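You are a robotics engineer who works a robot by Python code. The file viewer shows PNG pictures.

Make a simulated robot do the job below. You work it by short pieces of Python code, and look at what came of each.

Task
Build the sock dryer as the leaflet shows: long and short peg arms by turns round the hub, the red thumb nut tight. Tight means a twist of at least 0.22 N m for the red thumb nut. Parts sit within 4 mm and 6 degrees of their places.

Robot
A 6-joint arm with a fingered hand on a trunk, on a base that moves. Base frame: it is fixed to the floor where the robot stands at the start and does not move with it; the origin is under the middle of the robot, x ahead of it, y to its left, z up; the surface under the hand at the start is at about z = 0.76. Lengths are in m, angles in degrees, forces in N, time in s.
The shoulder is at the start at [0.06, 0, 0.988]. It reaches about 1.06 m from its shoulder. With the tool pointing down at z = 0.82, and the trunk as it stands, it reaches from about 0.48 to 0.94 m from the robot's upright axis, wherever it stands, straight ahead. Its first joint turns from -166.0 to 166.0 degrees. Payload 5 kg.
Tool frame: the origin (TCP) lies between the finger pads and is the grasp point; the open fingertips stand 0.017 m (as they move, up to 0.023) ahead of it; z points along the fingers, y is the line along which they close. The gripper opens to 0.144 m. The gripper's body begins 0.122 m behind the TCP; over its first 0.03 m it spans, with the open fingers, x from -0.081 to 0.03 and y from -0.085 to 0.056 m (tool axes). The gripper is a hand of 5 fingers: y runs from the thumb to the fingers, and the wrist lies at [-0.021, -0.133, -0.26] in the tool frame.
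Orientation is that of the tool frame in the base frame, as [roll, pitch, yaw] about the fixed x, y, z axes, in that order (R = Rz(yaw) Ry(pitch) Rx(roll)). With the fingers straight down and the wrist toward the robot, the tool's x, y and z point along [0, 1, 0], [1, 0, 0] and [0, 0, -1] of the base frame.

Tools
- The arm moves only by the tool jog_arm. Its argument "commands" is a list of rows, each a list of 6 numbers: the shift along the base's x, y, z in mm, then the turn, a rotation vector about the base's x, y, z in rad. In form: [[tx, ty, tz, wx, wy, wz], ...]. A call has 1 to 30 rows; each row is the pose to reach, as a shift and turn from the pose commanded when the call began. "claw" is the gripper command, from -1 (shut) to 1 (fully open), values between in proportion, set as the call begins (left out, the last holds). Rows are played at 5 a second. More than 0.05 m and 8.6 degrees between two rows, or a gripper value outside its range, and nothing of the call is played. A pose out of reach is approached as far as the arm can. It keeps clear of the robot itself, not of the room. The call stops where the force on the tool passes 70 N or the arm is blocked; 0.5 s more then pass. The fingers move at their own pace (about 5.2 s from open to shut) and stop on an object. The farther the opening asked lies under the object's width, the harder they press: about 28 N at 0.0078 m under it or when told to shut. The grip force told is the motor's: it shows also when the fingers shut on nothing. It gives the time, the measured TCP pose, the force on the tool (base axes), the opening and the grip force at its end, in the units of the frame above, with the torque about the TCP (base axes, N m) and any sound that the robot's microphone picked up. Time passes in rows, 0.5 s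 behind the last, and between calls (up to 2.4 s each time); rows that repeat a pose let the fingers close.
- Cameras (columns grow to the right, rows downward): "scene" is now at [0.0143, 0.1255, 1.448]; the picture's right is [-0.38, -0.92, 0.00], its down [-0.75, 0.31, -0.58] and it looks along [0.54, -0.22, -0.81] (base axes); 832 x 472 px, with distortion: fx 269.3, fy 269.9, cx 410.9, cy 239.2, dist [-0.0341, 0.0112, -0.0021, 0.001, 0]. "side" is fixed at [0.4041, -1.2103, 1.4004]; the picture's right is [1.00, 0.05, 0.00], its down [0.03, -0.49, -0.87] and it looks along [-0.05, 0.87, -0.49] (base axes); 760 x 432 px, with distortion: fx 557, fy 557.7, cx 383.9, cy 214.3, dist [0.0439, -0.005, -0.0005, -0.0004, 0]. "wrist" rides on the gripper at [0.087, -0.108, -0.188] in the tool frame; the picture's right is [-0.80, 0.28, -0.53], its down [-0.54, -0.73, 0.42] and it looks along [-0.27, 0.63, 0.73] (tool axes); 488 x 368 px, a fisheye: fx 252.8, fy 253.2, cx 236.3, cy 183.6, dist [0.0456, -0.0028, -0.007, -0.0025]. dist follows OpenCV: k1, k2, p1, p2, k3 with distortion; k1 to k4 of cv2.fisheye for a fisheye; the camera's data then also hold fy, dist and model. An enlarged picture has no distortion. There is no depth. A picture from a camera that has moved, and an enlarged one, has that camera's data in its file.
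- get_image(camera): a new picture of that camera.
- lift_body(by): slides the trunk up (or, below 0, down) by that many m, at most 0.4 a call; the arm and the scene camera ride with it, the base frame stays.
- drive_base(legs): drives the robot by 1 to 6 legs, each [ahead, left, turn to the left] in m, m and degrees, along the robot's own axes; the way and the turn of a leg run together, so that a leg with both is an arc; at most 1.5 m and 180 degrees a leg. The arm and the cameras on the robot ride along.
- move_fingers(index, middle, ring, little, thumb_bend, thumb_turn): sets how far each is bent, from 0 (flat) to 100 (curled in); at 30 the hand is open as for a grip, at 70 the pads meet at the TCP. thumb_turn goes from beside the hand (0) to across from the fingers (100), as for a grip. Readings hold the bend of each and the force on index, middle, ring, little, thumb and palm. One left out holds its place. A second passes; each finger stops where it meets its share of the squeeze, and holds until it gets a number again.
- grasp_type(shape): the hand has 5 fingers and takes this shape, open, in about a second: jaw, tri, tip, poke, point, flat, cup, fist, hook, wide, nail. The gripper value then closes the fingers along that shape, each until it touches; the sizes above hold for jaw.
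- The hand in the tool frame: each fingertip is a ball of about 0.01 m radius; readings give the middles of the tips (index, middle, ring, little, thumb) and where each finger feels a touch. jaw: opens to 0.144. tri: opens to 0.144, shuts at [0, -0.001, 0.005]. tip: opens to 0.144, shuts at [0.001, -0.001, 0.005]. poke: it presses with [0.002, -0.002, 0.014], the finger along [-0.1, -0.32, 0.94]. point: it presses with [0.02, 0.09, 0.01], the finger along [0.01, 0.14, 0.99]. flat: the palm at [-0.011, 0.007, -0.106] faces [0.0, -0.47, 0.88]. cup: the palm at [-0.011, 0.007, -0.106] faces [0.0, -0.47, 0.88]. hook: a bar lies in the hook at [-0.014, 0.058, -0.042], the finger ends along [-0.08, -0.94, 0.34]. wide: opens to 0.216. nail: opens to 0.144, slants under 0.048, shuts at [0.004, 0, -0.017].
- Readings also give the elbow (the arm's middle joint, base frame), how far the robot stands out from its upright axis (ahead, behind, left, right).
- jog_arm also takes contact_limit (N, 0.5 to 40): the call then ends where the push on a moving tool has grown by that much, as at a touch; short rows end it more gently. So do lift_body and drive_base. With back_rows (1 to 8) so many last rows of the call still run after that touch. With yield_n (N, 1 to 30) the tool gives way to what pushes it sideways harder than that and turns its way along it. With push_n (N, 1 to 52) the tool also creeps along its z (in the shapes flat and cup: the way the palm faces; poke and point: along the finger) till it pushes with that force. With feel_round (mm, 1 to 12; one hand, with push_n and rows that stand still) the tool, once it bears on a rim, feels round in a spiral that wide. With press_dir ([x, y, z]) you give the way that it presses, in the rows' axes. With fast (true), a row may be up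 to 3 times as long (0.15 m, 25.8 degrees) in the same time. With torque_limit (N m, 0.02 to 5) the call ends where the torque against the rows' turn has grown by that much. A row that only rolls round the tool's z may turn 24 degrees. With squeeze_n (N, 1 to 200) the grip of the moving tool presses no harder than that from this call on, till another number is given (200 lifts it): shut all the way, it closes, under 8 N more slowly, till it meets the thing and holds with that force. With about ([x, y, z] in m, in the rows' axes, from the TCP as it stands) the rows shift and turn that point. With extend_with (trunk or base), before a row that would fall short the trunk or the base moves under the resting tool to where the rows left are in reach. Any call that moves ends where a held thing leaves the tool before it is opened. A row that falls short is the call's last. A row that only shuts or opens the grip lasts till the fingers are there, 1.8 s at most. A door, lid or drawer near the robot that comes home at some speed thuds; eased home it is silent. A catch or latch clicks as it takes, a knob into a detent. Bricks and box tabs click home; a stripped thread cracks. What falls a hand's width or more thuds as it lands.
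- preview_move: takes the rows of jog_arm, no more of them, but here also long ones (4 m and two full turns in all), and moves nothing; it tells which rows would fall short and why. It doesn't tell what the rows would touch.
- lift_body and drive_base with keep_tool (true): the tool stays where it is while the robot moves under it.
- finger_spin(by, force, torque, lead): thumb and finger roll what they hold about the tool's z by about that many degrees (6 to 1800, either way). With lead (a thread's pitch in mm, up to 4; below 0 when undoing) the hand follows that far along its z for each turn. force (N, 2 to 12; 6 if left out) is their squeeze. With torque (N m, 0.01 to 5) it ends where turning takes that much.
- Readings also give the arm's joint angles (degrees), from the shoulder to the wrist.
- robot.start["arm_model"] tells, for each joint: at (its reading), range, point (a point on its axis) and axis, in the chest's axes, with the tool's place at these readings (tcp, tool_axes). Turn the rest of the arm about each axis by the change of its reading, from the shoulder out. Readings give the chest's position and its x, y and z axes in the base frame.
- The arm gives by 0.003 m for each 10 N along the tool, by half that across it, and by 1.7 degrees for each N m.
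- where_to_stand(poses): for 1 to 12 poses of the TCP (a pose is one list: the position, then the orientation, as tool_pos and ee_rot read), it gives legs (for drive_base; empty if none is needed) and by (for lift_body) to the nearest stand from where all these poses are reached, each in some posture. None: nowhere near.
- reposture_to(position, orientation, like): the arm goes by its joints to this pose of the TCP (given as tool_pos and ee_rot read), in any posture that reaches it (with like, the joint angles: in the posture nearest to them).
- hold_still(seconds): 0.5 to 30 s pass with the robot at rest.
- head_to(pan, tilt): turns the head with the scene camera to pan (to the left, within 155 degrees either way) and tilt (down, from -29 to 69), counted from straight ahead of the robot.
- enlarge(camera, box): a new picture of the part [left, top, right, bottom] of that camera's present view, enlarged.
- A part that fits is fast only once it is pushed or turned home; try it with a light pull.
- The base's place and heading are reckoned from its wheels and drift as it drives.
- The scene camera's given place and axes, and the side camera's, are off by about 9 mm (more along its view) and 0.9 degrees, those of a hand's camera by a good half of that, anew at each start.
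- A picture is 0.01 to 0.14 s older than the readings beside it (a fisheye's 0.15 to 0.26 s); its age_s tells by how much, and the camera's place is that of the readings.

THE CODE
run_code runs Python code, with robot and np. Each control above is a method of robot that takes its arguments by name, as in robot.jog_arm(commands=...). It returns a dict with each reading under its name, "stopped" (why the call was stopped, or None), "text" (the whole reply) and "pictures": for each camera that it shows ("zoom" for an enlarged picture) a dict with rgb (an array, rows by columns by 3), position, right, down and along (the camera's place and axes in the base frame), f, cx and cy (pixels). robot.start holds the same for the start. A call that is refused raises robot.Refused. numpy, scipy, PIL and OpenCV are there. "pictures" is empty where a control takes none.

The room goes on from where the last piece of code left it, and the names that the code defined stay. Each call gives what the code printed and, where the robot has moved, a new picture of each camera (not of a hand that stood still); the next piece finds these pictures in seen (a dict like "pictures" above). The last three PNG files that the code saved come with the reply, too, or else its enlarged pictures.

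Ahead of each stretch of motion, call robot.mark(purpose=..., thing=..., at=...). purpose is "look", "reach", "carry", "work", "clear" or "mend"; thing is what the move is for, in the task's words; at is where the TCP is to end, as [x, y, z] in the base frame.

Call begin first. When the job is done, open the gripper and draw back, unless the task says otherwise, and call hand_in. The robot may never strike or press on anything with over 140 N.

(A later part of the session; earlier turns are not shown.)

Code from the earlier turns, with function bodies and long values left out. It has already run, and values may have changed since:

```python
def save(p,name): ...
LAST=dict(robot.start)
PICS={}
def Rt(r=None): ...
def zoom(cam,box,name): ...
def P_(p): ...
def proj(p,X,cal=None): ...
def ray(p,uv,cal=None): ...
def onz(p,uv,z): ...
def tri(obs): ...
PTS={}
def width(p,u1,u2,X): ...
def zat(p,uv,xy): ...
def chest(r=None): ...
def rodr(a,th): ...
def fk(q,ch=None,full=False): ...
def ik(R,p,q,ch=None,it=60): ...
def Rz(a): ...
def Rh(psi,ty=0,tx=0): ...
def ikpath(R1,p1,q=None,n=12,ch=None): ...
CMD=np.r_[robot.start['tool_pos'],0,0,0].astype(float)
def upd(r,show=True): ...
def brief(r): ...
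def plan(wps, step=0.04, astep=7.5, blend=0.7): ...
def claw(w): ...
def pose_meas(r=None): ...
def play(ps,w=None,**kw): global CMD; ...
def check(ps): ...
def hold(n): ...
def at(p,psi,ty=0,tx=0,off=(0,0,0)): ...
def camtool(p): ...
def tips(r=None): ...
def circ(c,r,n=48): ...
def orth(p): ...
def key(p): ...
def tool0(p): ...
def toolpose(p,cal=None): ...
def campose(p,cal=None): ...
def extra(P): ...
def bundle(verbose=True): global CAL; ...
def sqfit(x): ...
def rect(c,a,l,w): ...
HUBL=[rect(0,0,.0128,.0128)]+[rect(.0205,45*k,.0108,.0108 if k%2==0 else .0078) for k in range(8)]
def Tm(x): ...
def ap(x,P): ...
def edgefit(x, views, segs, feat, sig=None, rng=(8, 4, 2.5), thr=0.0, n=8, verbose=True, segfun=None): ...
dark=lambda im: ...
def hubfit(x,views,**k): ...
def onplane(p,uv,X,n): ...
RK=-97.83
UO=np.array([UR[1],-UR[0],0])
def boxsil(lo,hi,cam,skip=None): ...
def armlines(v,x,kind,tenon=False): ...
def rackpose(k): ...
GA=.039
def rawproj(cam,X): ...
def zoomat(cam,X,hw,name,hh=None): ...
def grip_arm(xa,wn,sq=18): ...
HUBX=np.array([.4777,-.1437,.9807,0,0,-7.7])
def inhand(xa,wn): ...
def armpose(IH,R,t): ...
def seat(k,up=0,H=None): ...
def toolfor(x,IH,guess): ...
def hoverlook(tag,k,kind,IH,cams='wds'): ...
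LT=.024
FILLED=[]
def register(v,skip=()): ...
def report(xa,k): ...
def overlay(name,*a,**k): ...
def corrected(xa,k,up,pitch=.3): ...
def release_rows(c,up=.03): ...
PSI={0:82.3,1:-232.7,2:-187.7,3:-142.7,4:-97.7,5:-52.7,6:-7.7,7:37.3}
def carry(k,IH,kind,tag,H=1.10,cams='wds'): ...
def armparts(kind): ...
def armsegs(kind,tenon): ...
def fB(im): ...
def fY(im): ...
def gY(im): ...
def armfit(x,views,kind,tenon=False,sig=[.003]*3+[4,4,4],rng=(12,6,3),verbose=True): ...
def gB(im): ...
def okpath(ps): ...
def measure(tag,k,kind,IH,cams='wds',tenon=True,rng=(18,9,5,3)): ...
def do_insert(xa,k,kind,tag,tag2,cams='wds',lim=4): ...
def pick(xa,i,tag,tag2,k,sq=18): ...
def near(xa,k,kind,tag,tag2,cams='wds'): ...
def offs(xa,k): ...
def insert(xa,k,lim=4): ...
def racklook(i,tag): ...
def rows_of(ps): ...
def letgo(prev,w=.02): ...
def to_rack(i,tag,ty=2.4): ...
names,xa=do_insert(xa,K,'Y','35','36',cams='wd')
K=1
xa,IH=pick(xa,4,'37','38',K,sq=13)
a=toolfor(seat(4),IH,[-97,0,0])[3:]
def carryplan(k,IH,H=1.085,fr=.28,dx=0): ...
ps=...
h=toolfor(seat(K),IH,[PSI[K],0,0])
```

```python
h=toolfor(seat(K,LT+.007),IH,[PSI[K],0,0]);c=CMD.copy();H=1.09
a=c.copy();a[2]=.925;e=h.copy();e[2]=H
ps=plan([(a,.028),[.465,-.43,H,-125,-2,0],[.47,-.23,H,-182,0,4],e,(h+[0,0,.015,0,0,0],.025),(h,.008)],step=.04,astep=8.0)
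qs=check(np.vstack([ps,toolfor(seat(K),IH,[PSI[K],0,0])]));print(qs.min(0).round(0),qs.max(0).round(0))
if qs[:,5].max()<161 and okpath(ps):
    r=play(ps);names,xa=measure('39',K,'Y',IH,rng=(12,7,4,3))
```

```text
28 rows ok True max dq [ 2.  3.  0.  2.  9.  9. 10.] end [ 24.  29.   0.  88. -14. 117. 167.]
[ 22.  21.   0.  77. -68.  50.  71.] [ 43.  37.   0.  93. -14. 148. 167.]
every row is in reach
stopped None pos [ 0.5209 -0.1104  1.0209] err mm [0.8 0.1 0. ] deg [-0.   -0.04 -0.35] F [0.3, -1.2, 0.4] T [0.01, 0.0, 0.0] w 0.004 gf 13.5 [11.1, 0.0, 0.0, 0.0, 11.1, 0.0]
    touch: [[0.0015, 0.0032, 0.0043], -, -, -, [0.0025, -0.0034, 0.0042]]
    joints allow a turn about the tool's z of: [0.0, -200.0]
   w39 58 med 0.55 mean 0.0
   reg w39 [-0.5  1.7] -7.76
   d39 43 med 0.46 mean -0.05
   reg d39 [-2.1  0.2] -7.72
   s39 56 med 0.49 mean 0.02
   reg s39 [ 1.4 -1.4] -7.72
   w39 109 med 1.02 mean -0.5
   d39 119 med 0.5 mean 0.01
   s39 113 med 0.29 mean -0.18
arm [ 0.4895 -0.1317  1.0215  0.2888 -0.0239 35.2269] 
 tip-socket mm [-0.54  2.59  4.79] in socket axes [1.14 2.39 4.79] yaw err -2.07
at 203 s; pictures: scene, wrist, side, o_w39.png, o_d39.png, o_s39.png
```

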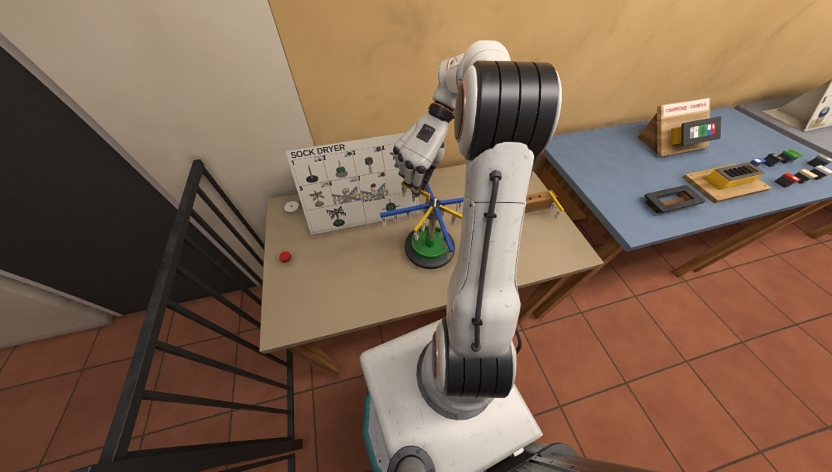

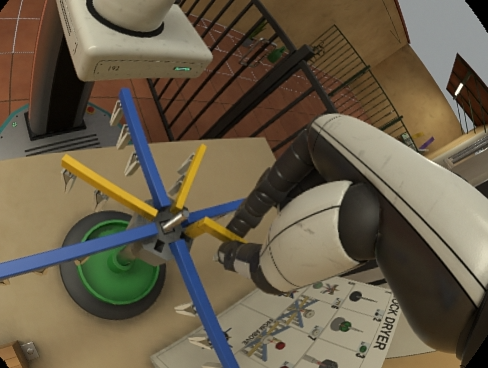

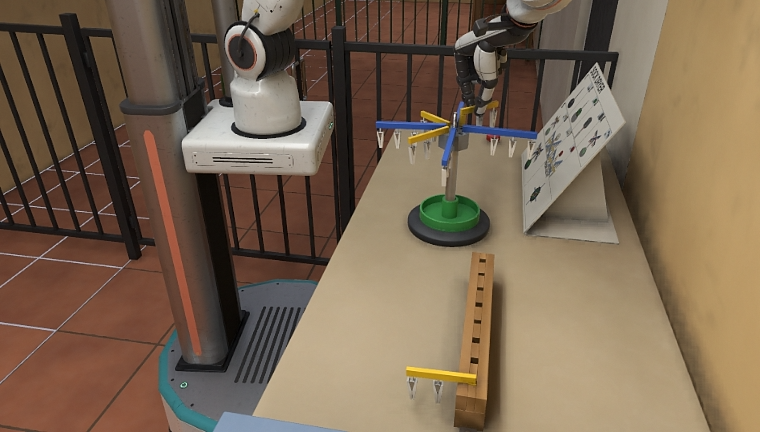

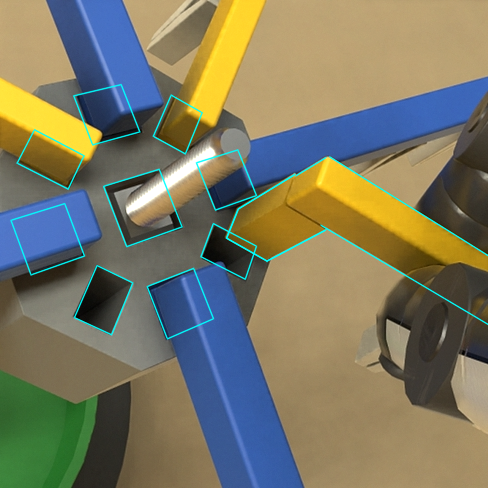

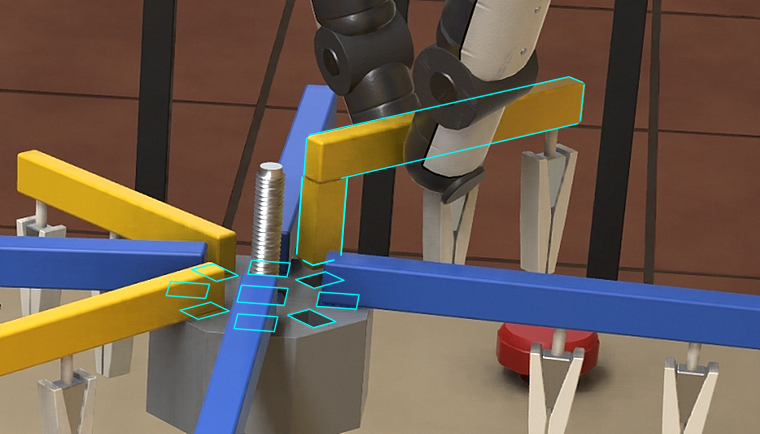

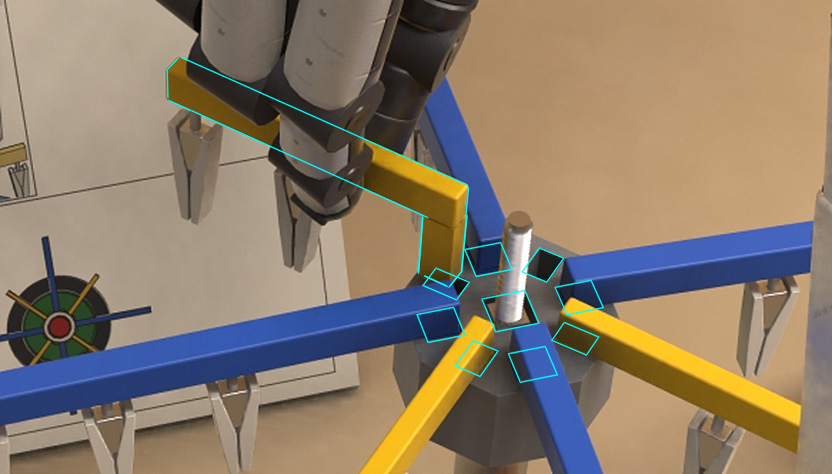

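```python
names,xa=do_insert(xa,K,'Y','39','40')
```

```text
stopped None pos [ 0.5207 -0.1106  0.9919] err mm [0.8 1.4 1. ] deg [-0.02  0.18 -0.05] F [-0.5, 0.0, 0.2] T [-0.02, -0.02, 0.0] w 0.0043 gf 13.0 [11.9, 0.1, 0.0, 0.2, 11.9, 0.0]
    touch: [[0.0018, 0.003, 0.005], -, -, -, [0.0014, -0.0043, 0.0041]]
    joints allow a turn about the tool's z of: [0.0, -200.0]
left -0.00021399706843927557
   w40 58 med 0.24 mean -0.01
   reg w40 [-1.7 -5.9] -7.72
   d40 42 med 0.23 mean 0.02
   reg d40 [-2.9  0.4] -7.71
   s40 56 med 0.25 mean 0.21
   reg s40 [ 1.3 -0.9] -7.71
   w40 45 med 0.43 mean -0.2
   d40 46 med 0.33 mean 0.06
   s40 57 med 0.28 mean -0.14
arm [ 0.4902 -0.1341  0.993   0.9736  0.78   37.0991] 
 tip-socket mm [ -0.54   0.38 -23.77] in socket axes [ -0.2    0.63 -23.77] yaw err -0.2
at 206 s; pictures: scene, wrist, side, o_w40.png, o_d40.png, o_s40.png
```

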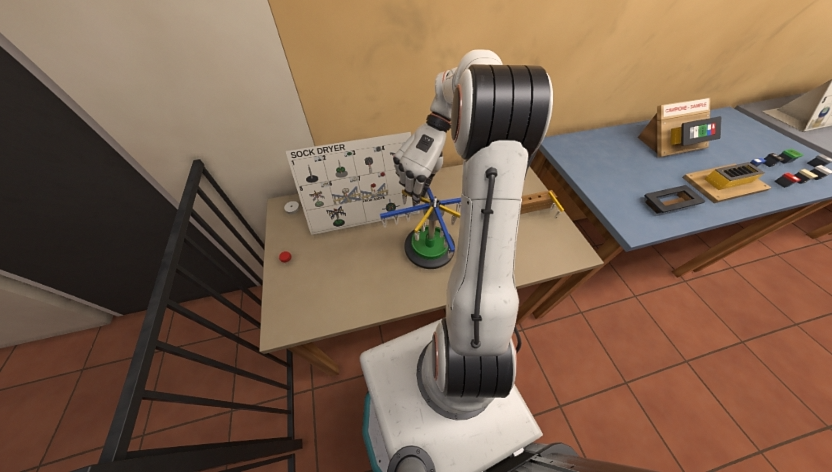

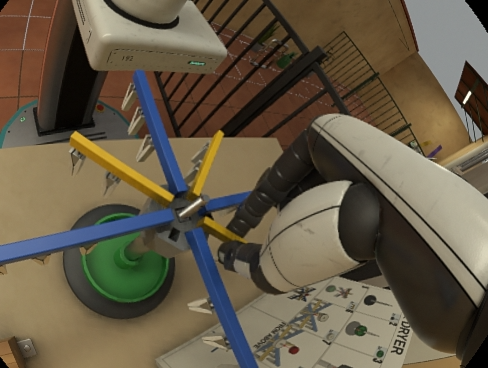

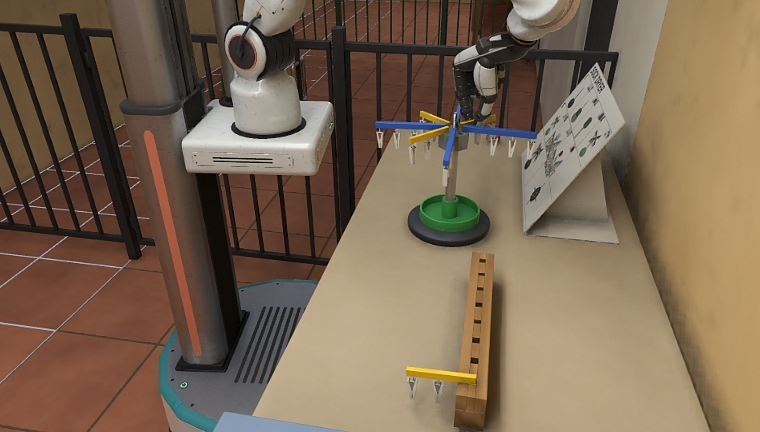

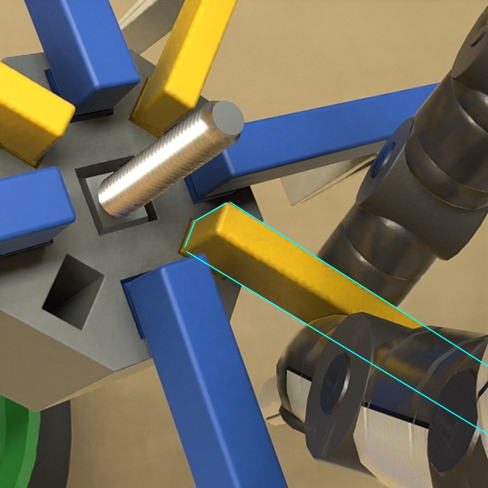

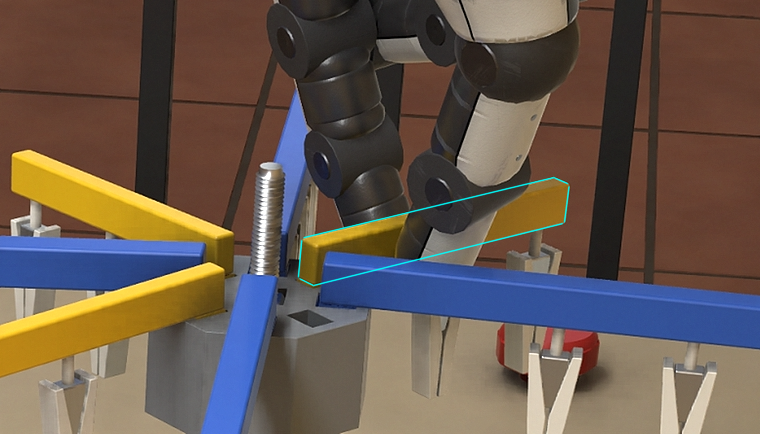

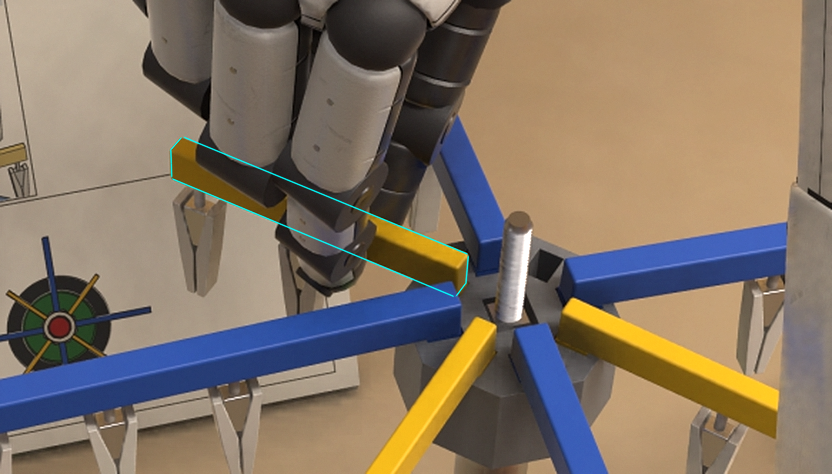

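```python
FILLED.append(K)
letgo('Y',w=.017)
i=7;c=CMD.copy();gp=ap(rackpose(i),[GA,0,-.006]);g=at(gp,RK,2.4,0,(0.0005,-.001,.005))
robot.mark(purpose='reach',thing='short peg arm',at=list(g[:3]))
ps=plan([(np.r_[c[:2],1.058,c[3]+6,c[4:]],.025),[.475,-.25,1.06,-180,0,2],[.455,-.6,1.0,-112,2,0],np.r_[g[:2],.92,g[3:]],(g+[0,0,.05,0,0,0],.03),(g+[0,0,.026,0,0,0],.012)],step=.04,astep=8.2)
qs=check(ps);assert okpath(ps) and qs[:,5].max()<161
r=play(ps);xa=racklook(i,'41')
K=7
xa,IH=pick(xa,7,'41','42',K,sq=13)
a=toolfor(seat(4),IH,[-97,0,0])[3:]
assert abs(a[0]+100)<6 and abs(a[1]+1)<6 and abs(a[2]+3)<6
ps=carryplan(K,IH,H=1.085)
if okpath(ps):
    r=play(ps);names,xa=measure('43',K,'Y',IH,rng=(12,7,4,3))
```

```text
stopped None pos [ 0.5188 -0.1119  1.0126] err mm [-1.1  0.1 -0.3] deg [ 0.03  0.1  -0.05] F [-0.8, -0.3, -0.2] T [-0.02, 0.02, -0.01] w 0.0182 gf 0.2 [0.0, 0.0, 0.0, 0.1, 0.0, 0.0]
    joints allow a turn about the tool's z of: [10.0, -200.0]
25 rows ok True max dq [ 3.  3.  0.  3.  9.  8. 10.] end [ 54.  46.   0.  79. -56.  39.  69.]
every row is in reach
stopped None pos [ 0.4524 -0.654   0.8566] err mm [-0.1 -0.3 -0.4] deg [0.01 0.1  0.23] F [-0.1, -0.1, 0.0] T [0.0, 0.02, -0.01] w 0.0182 gf 0.0 [0.1, 0.0, 0.0, 0.0, 0.1, 0.0]
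    joints allow a turn about the tool's z of: [60.0, -20.0]
   w41 29 med 0.26 mean 0.25
   d41 91 med 0.24 mean 0.01
[  0.4916  -0.6592   0.8347   0.1021   2.1261 172.4483] [-0.     -0.0012  0.0011  0.1021 -0.2739  0.2783]
move [ 0.001  -0.0011 -0.0243]
stopped None pos [ 0.4529 -0.6557  0.8314] err mm [-0.6 -0.9 -1.3] deg [0.01 0.1  0.23] F [0.1, 0.5, -0.3] T [0.01, 0.05, -0.01] w 0.0182 gf 0.2 [0.0, 0.0, 0.1, 0.0, 0.0, 0.1]
    joints allow a turn about the tool's z of: [60.0, -20.0]
stopped None pos [ 0.4531 -0.6554  0.8316] err mm [-0.4 -0.6 -1.1] deg [0.01 0.1  0.13] F [-0.4, -0.5, -0.3] T [0.01, 0.02, 0.02] w 0.0045 gf 12.9 [11.9, 0.0, 0.0, 0.1, 11.5, 0.0]
    mean force: [-0.2, -0.3, -0.09]
    touch: [[0.0019, 0.0029, 0.0055], -, -, -, [-0.001, -0.0042, 0.0036]]
    joints allow a turn about the tool's z of: [60.0, -20.0]
[[0.002, 0.0096, 0.0054], [-0.0115, -0.0051, -0.082], [-0.0356, -0.0079, -0.0917], [-0.0522, -0.0079, -0.0988], [0.0001, -0.0128, 0.0039]]
stopped None pos [ 0.4532 -0.6559  0.8686] err mm [-0.3 -1.1 -0.1] deg [-0.18  0.13  0.03] F [0.1, -0.8, -0.4] T [-0.01, -0.02, 0.01] w 0.0043 gf 13.0 [11.6, 0.1, 0.1, 0.1, 11.7, 0.0]
    touch: [[0.0008, 0.0016, 0.005], -, -, -, [-0.0005, -0.0029, 0.0042]]
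    joints allow a turn about the tool's z of: [50.0, -20.0]
   w42 23 med 0.42 mean 0.41
   d42 129 med 0.19 mean 0.03
[  0.4921  -0.6566   0.8714  -0.206    1.0802 176.088 ] [[0.002, 0.0096, 0.0054], [-0.0122, -0.0036, -0.0829], [-0.0349, -0.0071, -0.0918], [-0.0516, -0.0076, -0.0998], [0.0001, -0.0128, 0.0039]]
in hand [ 0.0392 -0.0039 -0.0027] [-101.5591   -0.2964   -0.4774]
24 rows ok True max dq [ 3.  5.  0.  4.  9.  4. 15.] end [  38.    5.    0.  115.   27.   65. -115.]
[  38.    2.    0.   77.  -55.   39. -115.] [ 55.  46.   0. 115.  27.  70.  65.]
every row is in reach
stopped None pos [ 0.511  -0.1861  1.0207] err mm [-1.   0.5 -0.5] deg [ 0.37 -0.02 -0.04] F [0.1, 0.9, -0.6] T [0.03, -0.04, 0.02] w 0.0039 gf 13.1 [11.2, 0.0, 0.1, 0.0, 11.2, 0.1]
    touch: [[0.0002, 0.0029, 0.0052], -, -, -, [0.001, -0.0039, 0.0043]]
    joints allow a turn about the tool's z of: [40.0, -60.0]
   w43 25 med 0.23 mean -0.04
   reg w43 [-4.7  6.1] -7.7
   d43 11 med 0.31 mean 0.31
   reg d43 [-2.6 -0. ] -7.7
   s43 24 med 0.24 mean -0.05
   reg s43 [ 1.8 -0.6] -7.7
   w43 68 med 2.38 mean -0.32
   d43 95 med 0.46 mean 0.14
   s43 130 med 0.29 mean 0.05
arm [  0.4891  -0.1561   1.0215  -2.1597   0.0379 -52.5127] 
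 tip-socket mm [ 0.92 -0.87  4.8 ] in socket axes [1.25 0.21 4.8 ] yaw err 0.19
at 225 s; pictures: scene, wrist, side, o_w43.png, o_d43.png, o_s43.png
```

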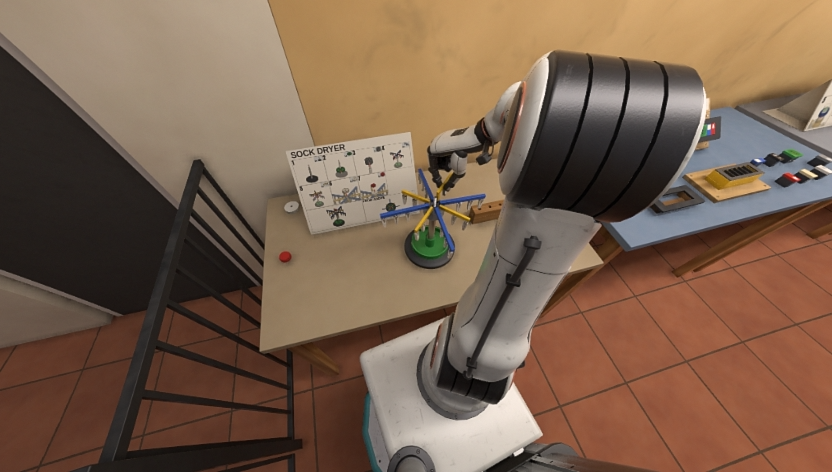

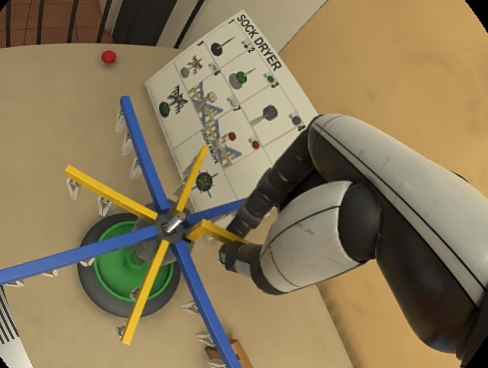

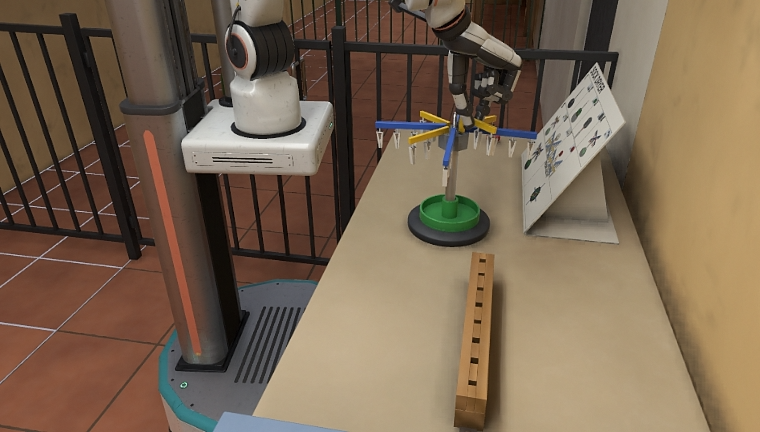

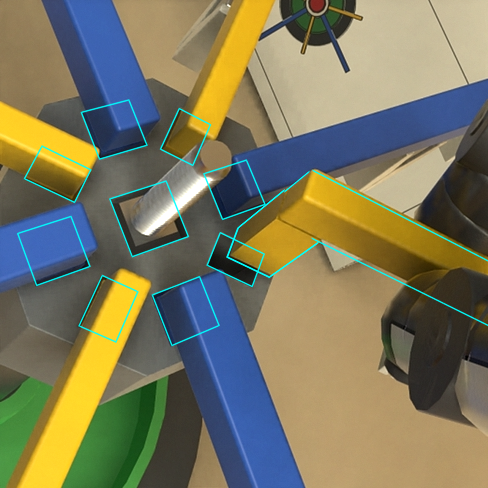

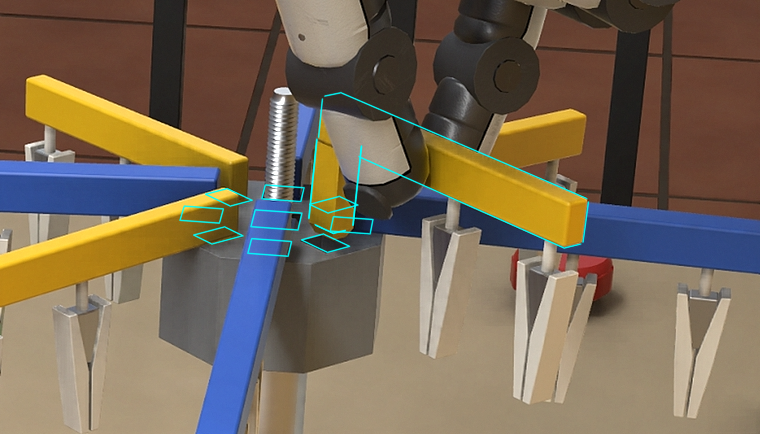

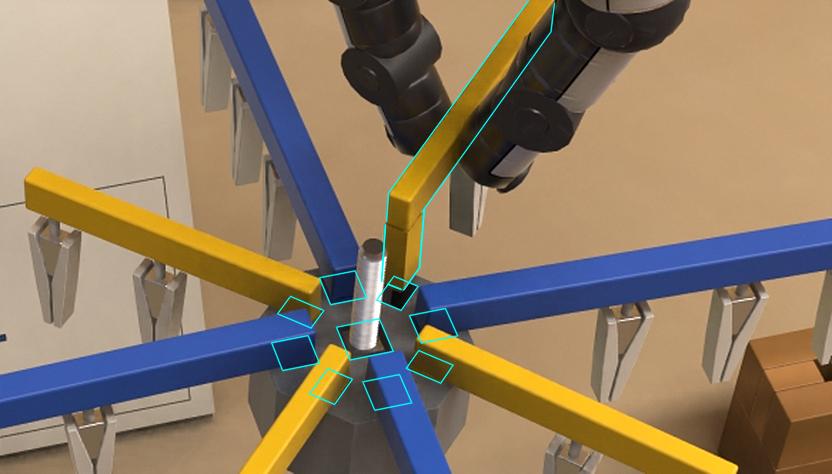

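```python
for n in names:register(n,[])
for r0 in(-2,-5):
    x=xa.copy();x[3]=r0
    x=armfit(x,names,'Y',True,rng=(10,8,6,4,3));report(x,K)
xa=x
for n in names:overlay(n,[],armlines(n,xa,'Y',True)+[ap(HUBX,HUBL[j]) for j in(0,8)],gain=1.4)
```

```text
w43 49 med 0.22 mean -0.05
   reg w43 [-0.1  0.3] -7.71
   d43 38 med 0.22 mean -0.05
   reg d43 [-0.6  0.9] -7.71
   s43 49 med 0.31 mean 0.02
   reg s43 [ 0.1 -0.1] -7.7
   w43 72 med 2.34 mean -0.15
   d43 95 med 0.27 mean 0.14
   s43 127 med 0.28 mean 0.12
arm [  0.4891  -0.1561   1.0215  -1.9921  -0.1721 -52.5829] 
 tip-socket mm [ 1.09 -0.89  4.82] in socket axes [1.37 0.33 4.82] yaw err 0.12
   w43 71 med 2.29 mean -0.13
   d43 95 med 0.29 mean 0.13
   s43 127 med 0.31 mean 0.09
arm [  0.4891  -0.1561   1.0215  -1.9642  -0.1602 -52.5749] 
 tip-socket mm [ 1.09 -0.87  4.83] in socket axes [1.35 0.34 4.83] yaw err 0.13
at 225 s; pictures: o_w43.png, o_d43.png, o_s43.png
```

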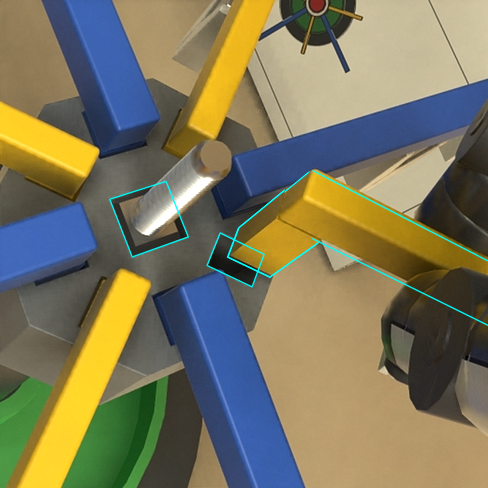

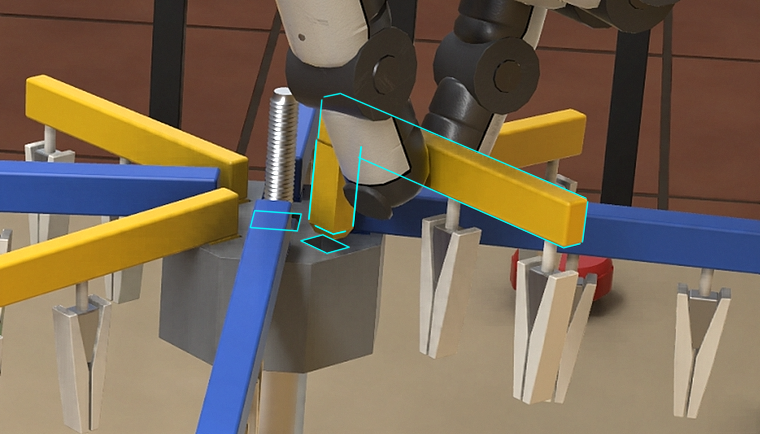

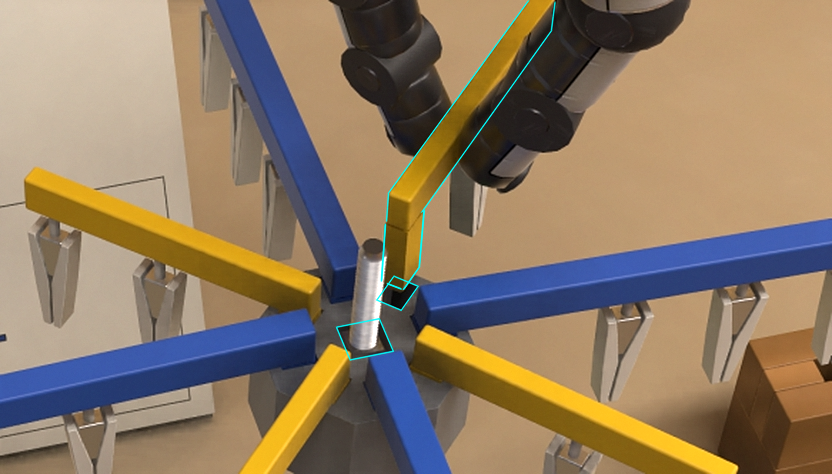

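```python
names,xa=do_insert(xa,K,'Y','43','44')
```

```text
stopped None pos [ 0.5105 -0.1868  0.9907] err mm [ 0.6 -0.2 -0.4] deg [-0.06  0.09  0.09] F [0.0, -1.0, 0.3] T [0.03, 0.01, -0.02] w 0.0039 gf 12.3 [11.3, 0.1, 0.0, 0.0, 11.3, 0.0]
    touch: [[0.0015, 0.0033, 0.0045], -, -, -, [0.0001, -0.0044, 0.0038]]
    joints allow a turn about the tool's z of: [40.0, -60.0]
left -0.0012068446415336442
   w44 25 med 0.22 mean -0.03
   reg w44 [-3.1  0.7] -7.7
   d44 6 med 0.25 mean 0.22
   reg d44 [-2.3 -0.3] -7.7
   s44 25 med 0.28 mean -0.19
   reg s44 [ 1.6 -0.8] -7.7
   w44 42 med 0.44 mean -0.2
   d44 71 med 0.35 mean 0.18
   s44 65 med 0.31 mean 0.02
arm [  0.4878  -0.1563   0.9928   0.8813   1.7534 -52.6425] 
 tip-socket mm [  0.46   0.95 -24.05] in socket axes [ -0.48   0.95 -24.05] yaw err 0.06
at 229 s; pictures: scene, wrist, side, o_w44.png, o_d44.png, o_s44.png
```

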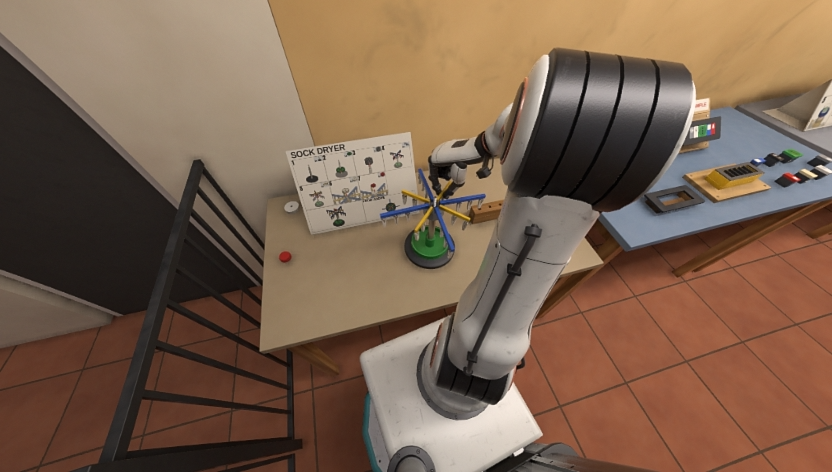

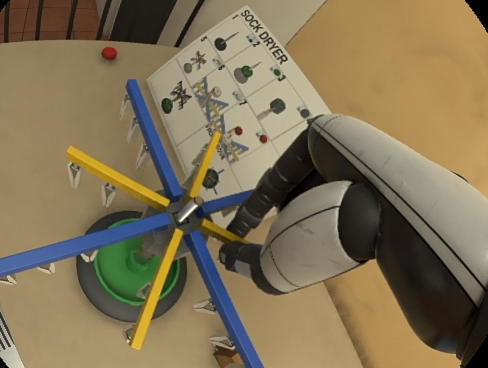

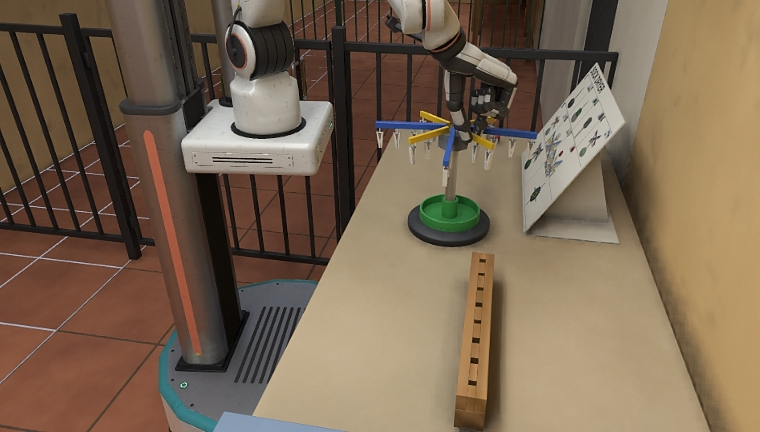

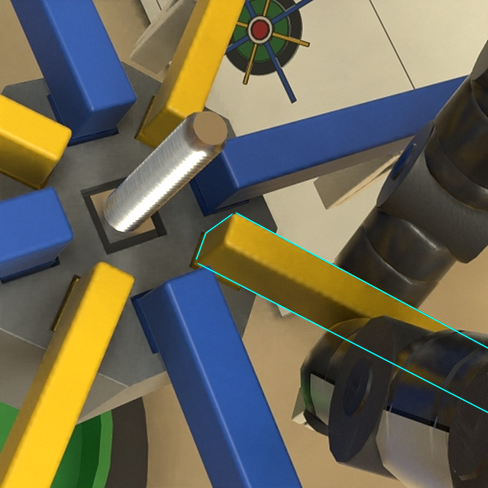

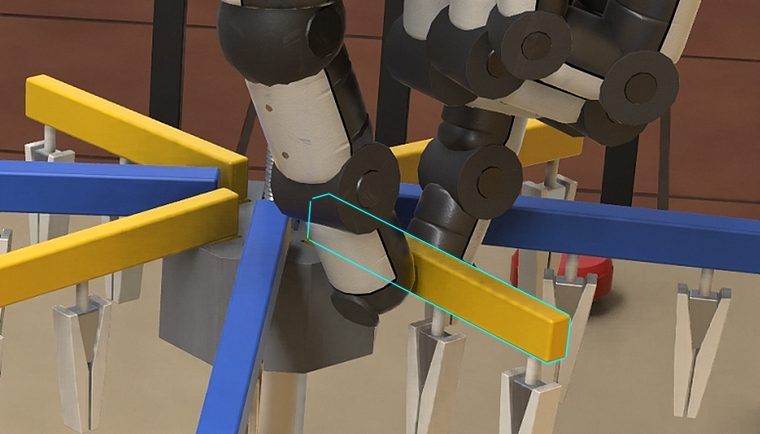

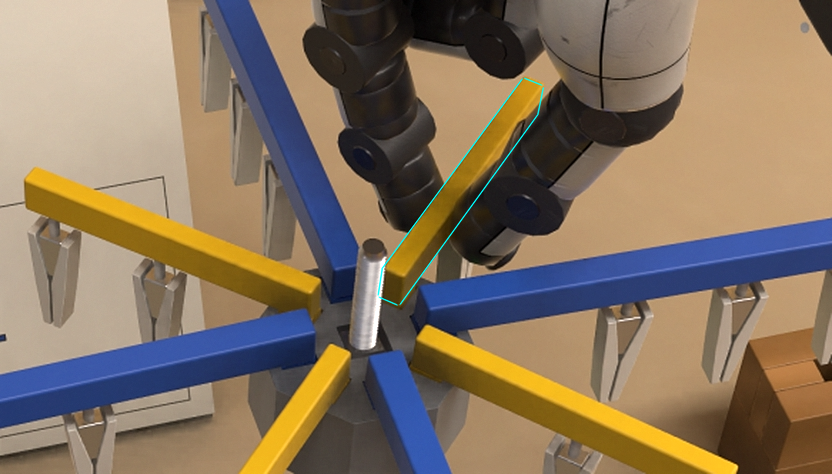

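```python
FILLED.append(K)
CAP=PTS['cap'].copy()
z=zoomat('scene',CAP,22,'s45_cap')
for n in('s0_cap','w2_cap','s45_cap'):overlay(n,[CAP],[circ(CAP,.028),circ(CAP-[0,0,.015],.028),circ(CAP,.0045)],gain=1.4)
TL,BL=PTS['lTL'],PTS['lBL'];nL=np.cross(TL-BL,[0,0,1]);nL/=np.linalg.norm(nL);nL*=np.sign(nL[1]);print(nL)
HP=np.array([[-.082,.03,-.1],[-.08,.045,-.1],[-.075,.04,-.04],[-.075,-.06,-.14],[-.06,.058,-.1],[-.058,-.075,-.185],[-.07,-.133,-.26]])
for psi,ty in((-20,-10),(-30,0),(-30,-10),(-30,-15),(-40,-10),(-50,0),(-20,-20)):
    R=Rh(psi,ty);p=np.r_[CAP[:2],.776];q,ok=ikpath(R,p);f=fk(q,full=True)[2]
    print(psi,ty,ok,q.round(0),((HP@R.T+p-BL)@nL*1000).round(0),f[2:].round(2).tolist())
```

```text
[ 0.1407  0.99   -0.    ]
-20 -10 True [-28.  87.   0.  16. -58.  73.  37.] [-0. -2. -6. 32. 15. 59. 72.] [[0.38, 0.16, 1.09], [0.5, 0.23, 1.1], [0.74, 0.35, 1.04], [0.77, 0.33, 0.98]]
-30 0 True [-27.  76.   0.  36. -56.  61.  60.] [-20. -23. -17.  21. -10.  42.  52.] [[0.38, 0.16, 1.16], [0.5, 0.22, 1.14], [0.73, 0.33, 1.04], [0.77, 0.31, 0.98]]
-30 -10 False [-28.  88.   0.  14. -61.  82.  43.] [-2. -6. -9. 44.  7. 73. 95.] [[0.37, 0.17, 1.08], [0.49, 0.23, 1.09], [0.73, 0.36, 1.04], [0.77, 0.34, 0.98]]
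-30 -15 False [-29.  93.   0.   4. -65.  91.  35.] [  7.   3.  -5.  57.  16.  88. 117.] [[0.37, 0.17, 1.05], [0.49, 0.24, 1.07], [0.73, 0.37, 1.04], [0.76, 0.34, 0.98]]
-40 -10 False [-29.  94.   0.   3. -65.  95.  43.] [ -2.  -8. -10.  57.   2.  86. 118.] [[0.37, 0.17, 1.05], [0.49, 0.23, 1.07], [0.73, 0.37, 1.04], [0.75, 0.34, 0.98]]
-50 0 False [-28.  88.   0.  14. -62.  87.  62.] [-13. -22. -15.  52. -16.  75. 104.] [[0.37, 0.17, 1.08], [0.49, 0.23, 1.09], [0.73, 0.36, 1.04], [0.76, 0.33, 0.98]]
-20 -20 False [-30.  92.   0.   8. -65.  85.  28.] [ 20.  18.   4.  58.  34.  92. 118.] [[0.37, 0.18, 1.06], [0.48, 0.24, 1.08], [0.72, 0.38, 1.03], [0.76, 0.35, 0.98]]
at 229 s; pictures: o_s0_cap.png, o_w2_cap.png, o_s45_cap.png
```

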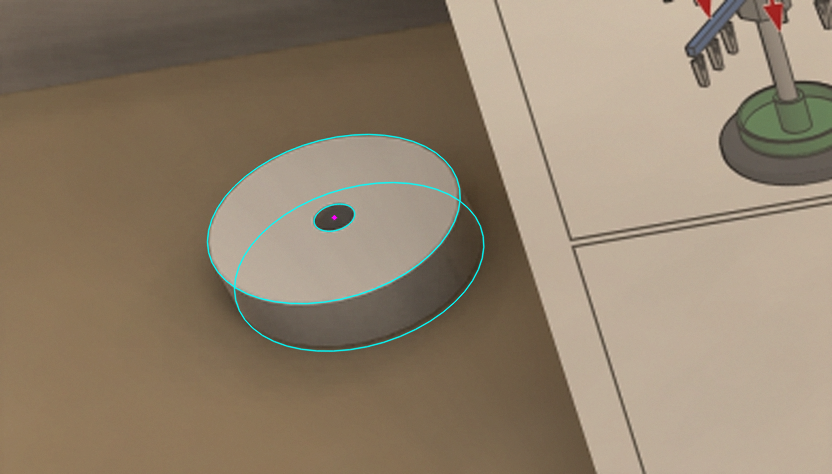

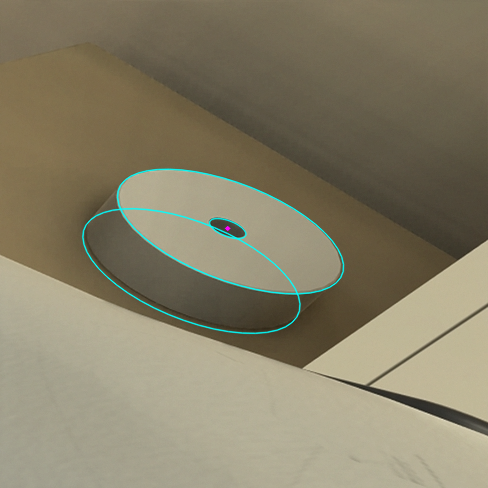

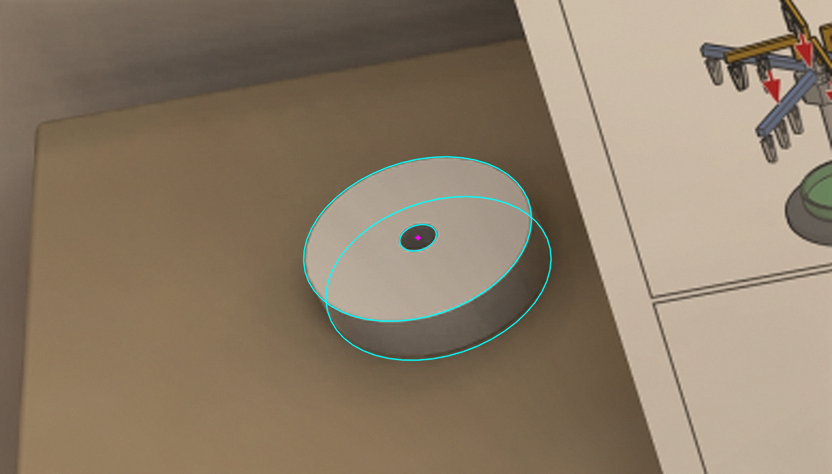

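```python
NW=-UO
for uv in[(40,122),(520,42)]:print('table edge',(onz('s45_cap',uv,.76)-CAP)@NW)
BR=PTS['lBR']
for uv in[(499,418),(476,372),(322,360)]:
    X=onz('d0_leaf',uv,.763);print(X,(X-BR)@nL,(X-CAP)@NW)
z=zoom('scene',[0,150,330,400],'s45_wall')
z=zoom('side',[520,0,700,200],'d45_wall')
```

```text
table edge 0.08155746151435395
table edge 0.08016206664914913
[ 0.8255 -0.2001  0.763 ] 0.0017522907090953418 0.036840274899542634
[ 0.8278 -0.1161  0.763 ] 0.0851960712158031 0.027723825336685902
[ 0.6802 -0.1016  0.763 ] 0.0788475610274528 -0.12049897687510934
at 229 s; pictures: s45_wall.png, d45_wall.png
```

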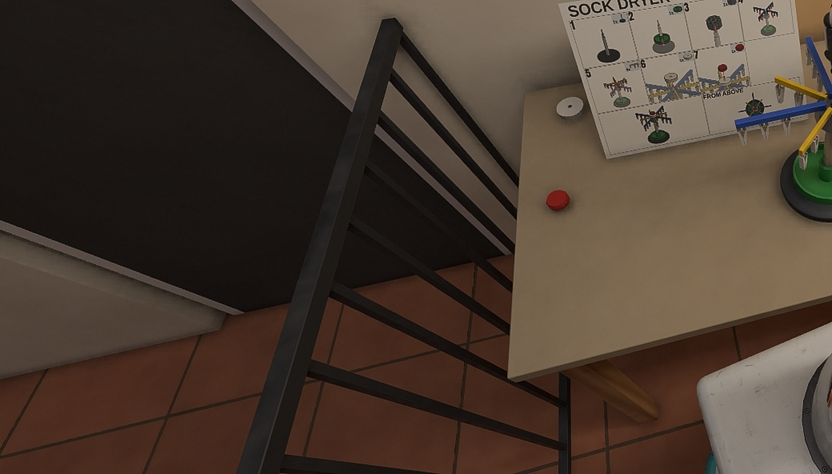

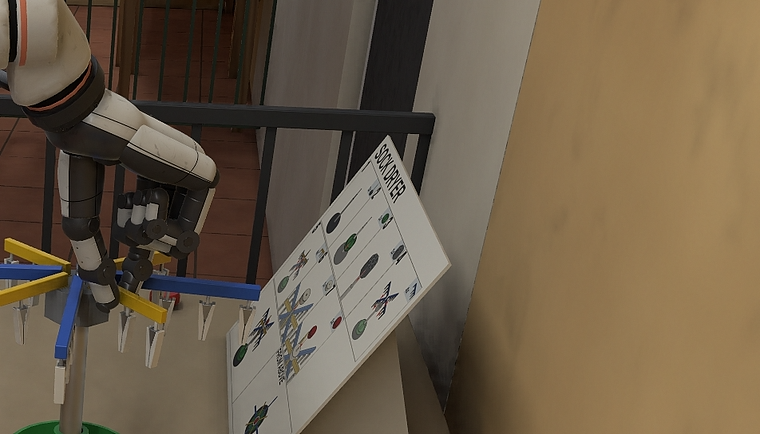

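```python
for uv in[(243,313),(500,257),(220,331)]:print('floor line',(onz('s45_wall',uv,0)-CAP)@NW)
t1,d1=ray('s0_leaf',(240,52));t2,d2=ray('d45_wall',(493,200))
s=np.linalg.solve(np.array([d1[:2],-d2[:2]]).T,(t2-t1)[:2]);X=t1+s[0]*d1;print('wall seam',X,(X-CAP)@NW)
X=tri([('s45_wall',(392,20)),('d45_wall',(433,114))]);print('rail end',X,(X-CAP)@nL,onz('s45_wall',(260,460),X[2]))
ch=(chest()[0],chest()[1]-[0,0,.12])
for psi,ty in((-10,-15),(-10,-20),(-15,-15),(-20,-10),(-20,-15),(-20,-20),(-30,-10),(0,-20),(0,-25)):
    R=Rh(psi,ty);p=np.r_[CAP[:2],.776];q,ok=ikpath(R,p,ch=ch);f=fk(q,ch,full=True)[2]
    print(psi,ty,ok,q.round(0),((HP@R.T+p-BL)@nL*1000).round(0),f[2:].round(2).tolist(),ikpath(R,p+[0,.03,.04],ch=ch)[0].round(0))
```

```text
floor line 0.14390326531998823
floor line 0.14125468590052953
floor line 0.09790264121486177
wall seam [0.9372 0.1257 0.9939] 0.10315776487833843
rail end [0.9867 0.517  0.975 ] 0.2474731407778146 [0.2655 0.6116 0.975 ]
-10 -15 True [-28.  72.   0.  28. -57.  73.  25.] [13. 15.  4. 34. 34. 62. 72.] [[0.37, 0.16, 1.06], [0.49, 0.23, 1.08], [0.73, 0.35, 1.03], [0.77, 0.33, 0.98]] [-30.  75.   0.  16. -59.  82.  18.]
-10 -20 False [-29.  80.   0.  13. -63.  83.  16.] [24. 25. 10. 47. 44. 79. 95.] [[0.37, 0.17, 1.01], [0.49, 0.24, 1.04], [0.73, 0.37, 1.03], [0.77, 0.35, 0.97]] [-31.  78.   0.  11. -63.  88.  14.]
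-15 -15 False [-28.  74.   0.  23. -60.  79.  26.] [11. 11.  1. 39. 29. 69. 83.] [[0.37, 0.17, 1.05], [0.49, 0.23, 1.07], [0.73, 0.36, 1.03], [0.77, 0.34, 0.98]] [-30.  77.   0.  12. -62.  88.  20.]
-20 -10 True [-28.  75.   0.  21. -58.  80.  31.] [-0. -2. -6. 32. 15. 59. 72.] [[0.37, 0.16, 1.04], [0.49, 0.23, 1.06], [0.74, 0.35, 1.04], [0.77, 0.33, 0.98]] [-30.  76.   0.  14. -59.  87.  26.]
-20 -15 False [-29.  79.   0.  15. -62.  86.  26.] [ 9.  8. -1. 45. 24. 75. 95.] [[0.37, 0.17, 1.02], [0.49, 0.23, 1.05], [0.73, 0.37, 1.03], [0.77, 0.34, 0.98]] [-31.  80.   0.   7. -64.  94.  20.]
-20 -20 False [-30.  83.   0.   8. -67.  94.  19.] [ 20.  18.   4.  58.  34.  92. 118.] [[0.37, 0.18, 0.99], [0.48, 0.24, 1.03], [0.73, 0.38, 1.03], [0.76, 0.35, 0.97]] [-32.  86.   0.  -3. -69. 103.  12.]
-30 -10 False [-28.  79.   0.  14. -63.  90.  34.] [-2. -6. -9. 44.  7. 73. 95.] [[0.37, 0.17, 1.02], [0.49, 0.23, 1.05], [0.74, 0.36, 1.03], [0.77, 0.34, 0.98]] [-30.  81.   0.   5. -65.  99.  28.]
0 -20 True [-28.  68.   0.  36. -57.  65.  21.] [30. 34. 17. 37. 54. 66. 72.] [[0.36, 0.16, 1.09], [0.48, 0.23, 1.09], [0.72, 0.35, 1.03], [0.76, 0.34, 0.98]] [-30.  79.   0.   9. -59.  82.   6.]
0 -25 True [-30.  73.   0.  27. -62.  72.  16.] [40. 44. 23. 51. 64. 83. 95.] [[0.36, 0.17, 1.05], [0.48, 0.24, 1.07], [0.72, 0.38, 1.02], [0.76, 0.35, 0.97]] [-32.  76.   0.  16. -63.  81.   8.]
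at 229 s; pictures: none, as the robot has not moved
```

```python
for psi,ty in((0,-15),(0,-18),(5,-18),(10,-20),(5,-15)):
    R=Rh(psi,ty);p=np.r_[CAP[:2],.776];q,ok=ikpath(R,p);f=fk(q,full=True)[2]
    print(psi,ty,ok,q.round(0),((HP@R.T+p-BL)@nL*1000).round(0),f[2:].round(2).tolist(),ikpath(R,p+[0,.0,.03])[0].round(0))
```

```text
0 -15 True [-27.  74.   0.  41. -55.  51.  34.] [19. 23. 12. 23. 44. 49. 49.] [[0.37, 0.16, 1.17], [0.5, 0.22, 1.15], [0.72, 0.33, 1.03], [0.76, 0.32, 0.98]] [-27.  71.   0.  42. -54.  52.  32.]
0 -18 True [-28.  76.   0.  37. -57.  55.  31.] [25. 29. 15. 32. 50. 59. 63.] [[0.37, 0.16, 1.15], [0.49, 0.23, 1.14], [0.72, 0.35, 1.03], [0.76, 0.33, 0.98]] [-28.  73.   0.  38. -57.  56.  30.]
5 -18 True [-27.  73.   0.  43. -56.  48.  31.] [29. 34. 19. 27. 55. 53. 51.] [[0.37, 0.16, 1.17], [0.49, 0.22, 1.15], [0.72, 0.33, 1.03], [0.76, 0.32, 0.98]] [-27.  70.   0.  44. -55.  50.  29.]
10 -20 True [-27.  72.   0.  46. -57.  44.  29.] [36. 43. 26. 28. 65. 53. 48.] [[0.37, 0.16, 1.18], [0.49, 0.22, 1.16], [0.71, 0.33, 1.03], [0.76, 0.32, 0.98]] [-27.  69.   0.  47. -55.  46.  27.]
5 -15 True [-26.  71.   0.  45. -53.  45.  32.] [23. 28. 16. 19. 50. 43. 37.] [[0.37, 0.15, 1.18], [0.49, 0.21, 1.16], [0.72, 0.32, 1.03], [0.76, 0.31, 0.98]] [-26.  68.   0.  47. -52.  46.  29.]
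at 229 s; pictures: none, as the robot has not moved
```

```python
HP2=np.vstack([HP,[[0,.06,.012],[.02,.08,-.05],[0,-.06,.012],[-.03,.055,-.04]]])
def leafdist(ps):
    e1=PTS['lBR']-BL;e2=TL-BL;out=[]
    for p in ps:
        X=HP2@Rh(*p[3:]).T+p[:3]-BL;a=np.clip(X@e1/(e1@e1),0,1);b=np.clip(X@e2/(e2@e2),0,1)
        out.append(np.linalg.norm(X-np.outer(a,e1)-np.outer(b,e2),axis=1).min())
    return (np.array(out)*1000).round(0)
letgo('Y',w=.017)
g=at([*CAP[:2],.7715],2,-18,0,(0.0005,-.001,.005));c=CMD.copy()
robot.mark(purpose='reach',thing='white cap',at=list(g[:3]))
ps=plan([(np.r_[c[:2],1.07,c[3:]],.025),[.56,.15,1.06,12,-10,0],[.69,.33,.90,2,-18,0],[.82,.305,.825,2,-18,0],(g+[0,0,.025,0,0,0],.015)],step=.04)
qs=check(ps);print(leafdist(ps));assert okpath(ps) and leafdist(ps).min()>20
r=play(ps,w=.072)
zoomat('wrist',CAP,70,'w46');zoomat('scene',CAP+[0,0,.02],40,'s46')
R,t=toolpose('w46');T=np.array(LAST['fingertips'])@R.T+t;print(LAST['fingertips'],T[[0,4]])
for n in('w46','s46'):overlay(n,[CAP],[circ(CAP,.0278),circ(CAP,.0045)],[(T[j],.01) for j in(0,4)],gain=1.4)
```

```text
stopped None pos [ 0.5092 -0.1864  1.0116] err mm [-0.7  0.2 -1.5] deg [-0.    0.    0.19] F [-0.7, -0.5, -0.6] T [-0.02, -0.03, -0.01] w 0.0182 gf 0.1 [0.0, 0.1, 0.1, 0.1, 0.0, 0.0]
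    joints allow a turn about the tool's z of: [40.0, -60.0]
27 rows ok True max dq [ 8.  7.  0.  8. 16.  8. 22.] end [-27.  73.   0.  40. -56.  54.  29.]
[190. 200. 209. 212. 210. 208. 205. 203. 201. 199. 197. 189. 170. 146. 121.  98.  84.  84.  70.  46.  35.  43.  56.  55.  43.  35.  32.]
every row is in reach
stopped None pos [0.8558 0.2859 0.8004] err mm [-0.3 -1.  -1. ] deg [-0.1   0.09 -0.13] F [0.0, -0.3, -0.7] T [0.02, 0.03, -0.03] w 0.0688 gf 0.1 [0.0, 0.0, 0.0, 0.1, 0.1, 0.0]
    joints allow a turn about the tool's z of: [20.0, -40.0]
[[0.0, 0.0472, 0.0062], [-0.0124, -0.0055, -0.0669], [-0.0352, -0.0101, -0.0788], [-0.0504, -0.0112, -0.0875], [0.0003, -0.0477, 0.0052]] [[0.9034 0.2864 0.7942]
 [0.8085 0.2838 0.7951]]
at 238 s; pictures: scene, wrist, side, s46.png, o_w46.png, o_s46.png
```

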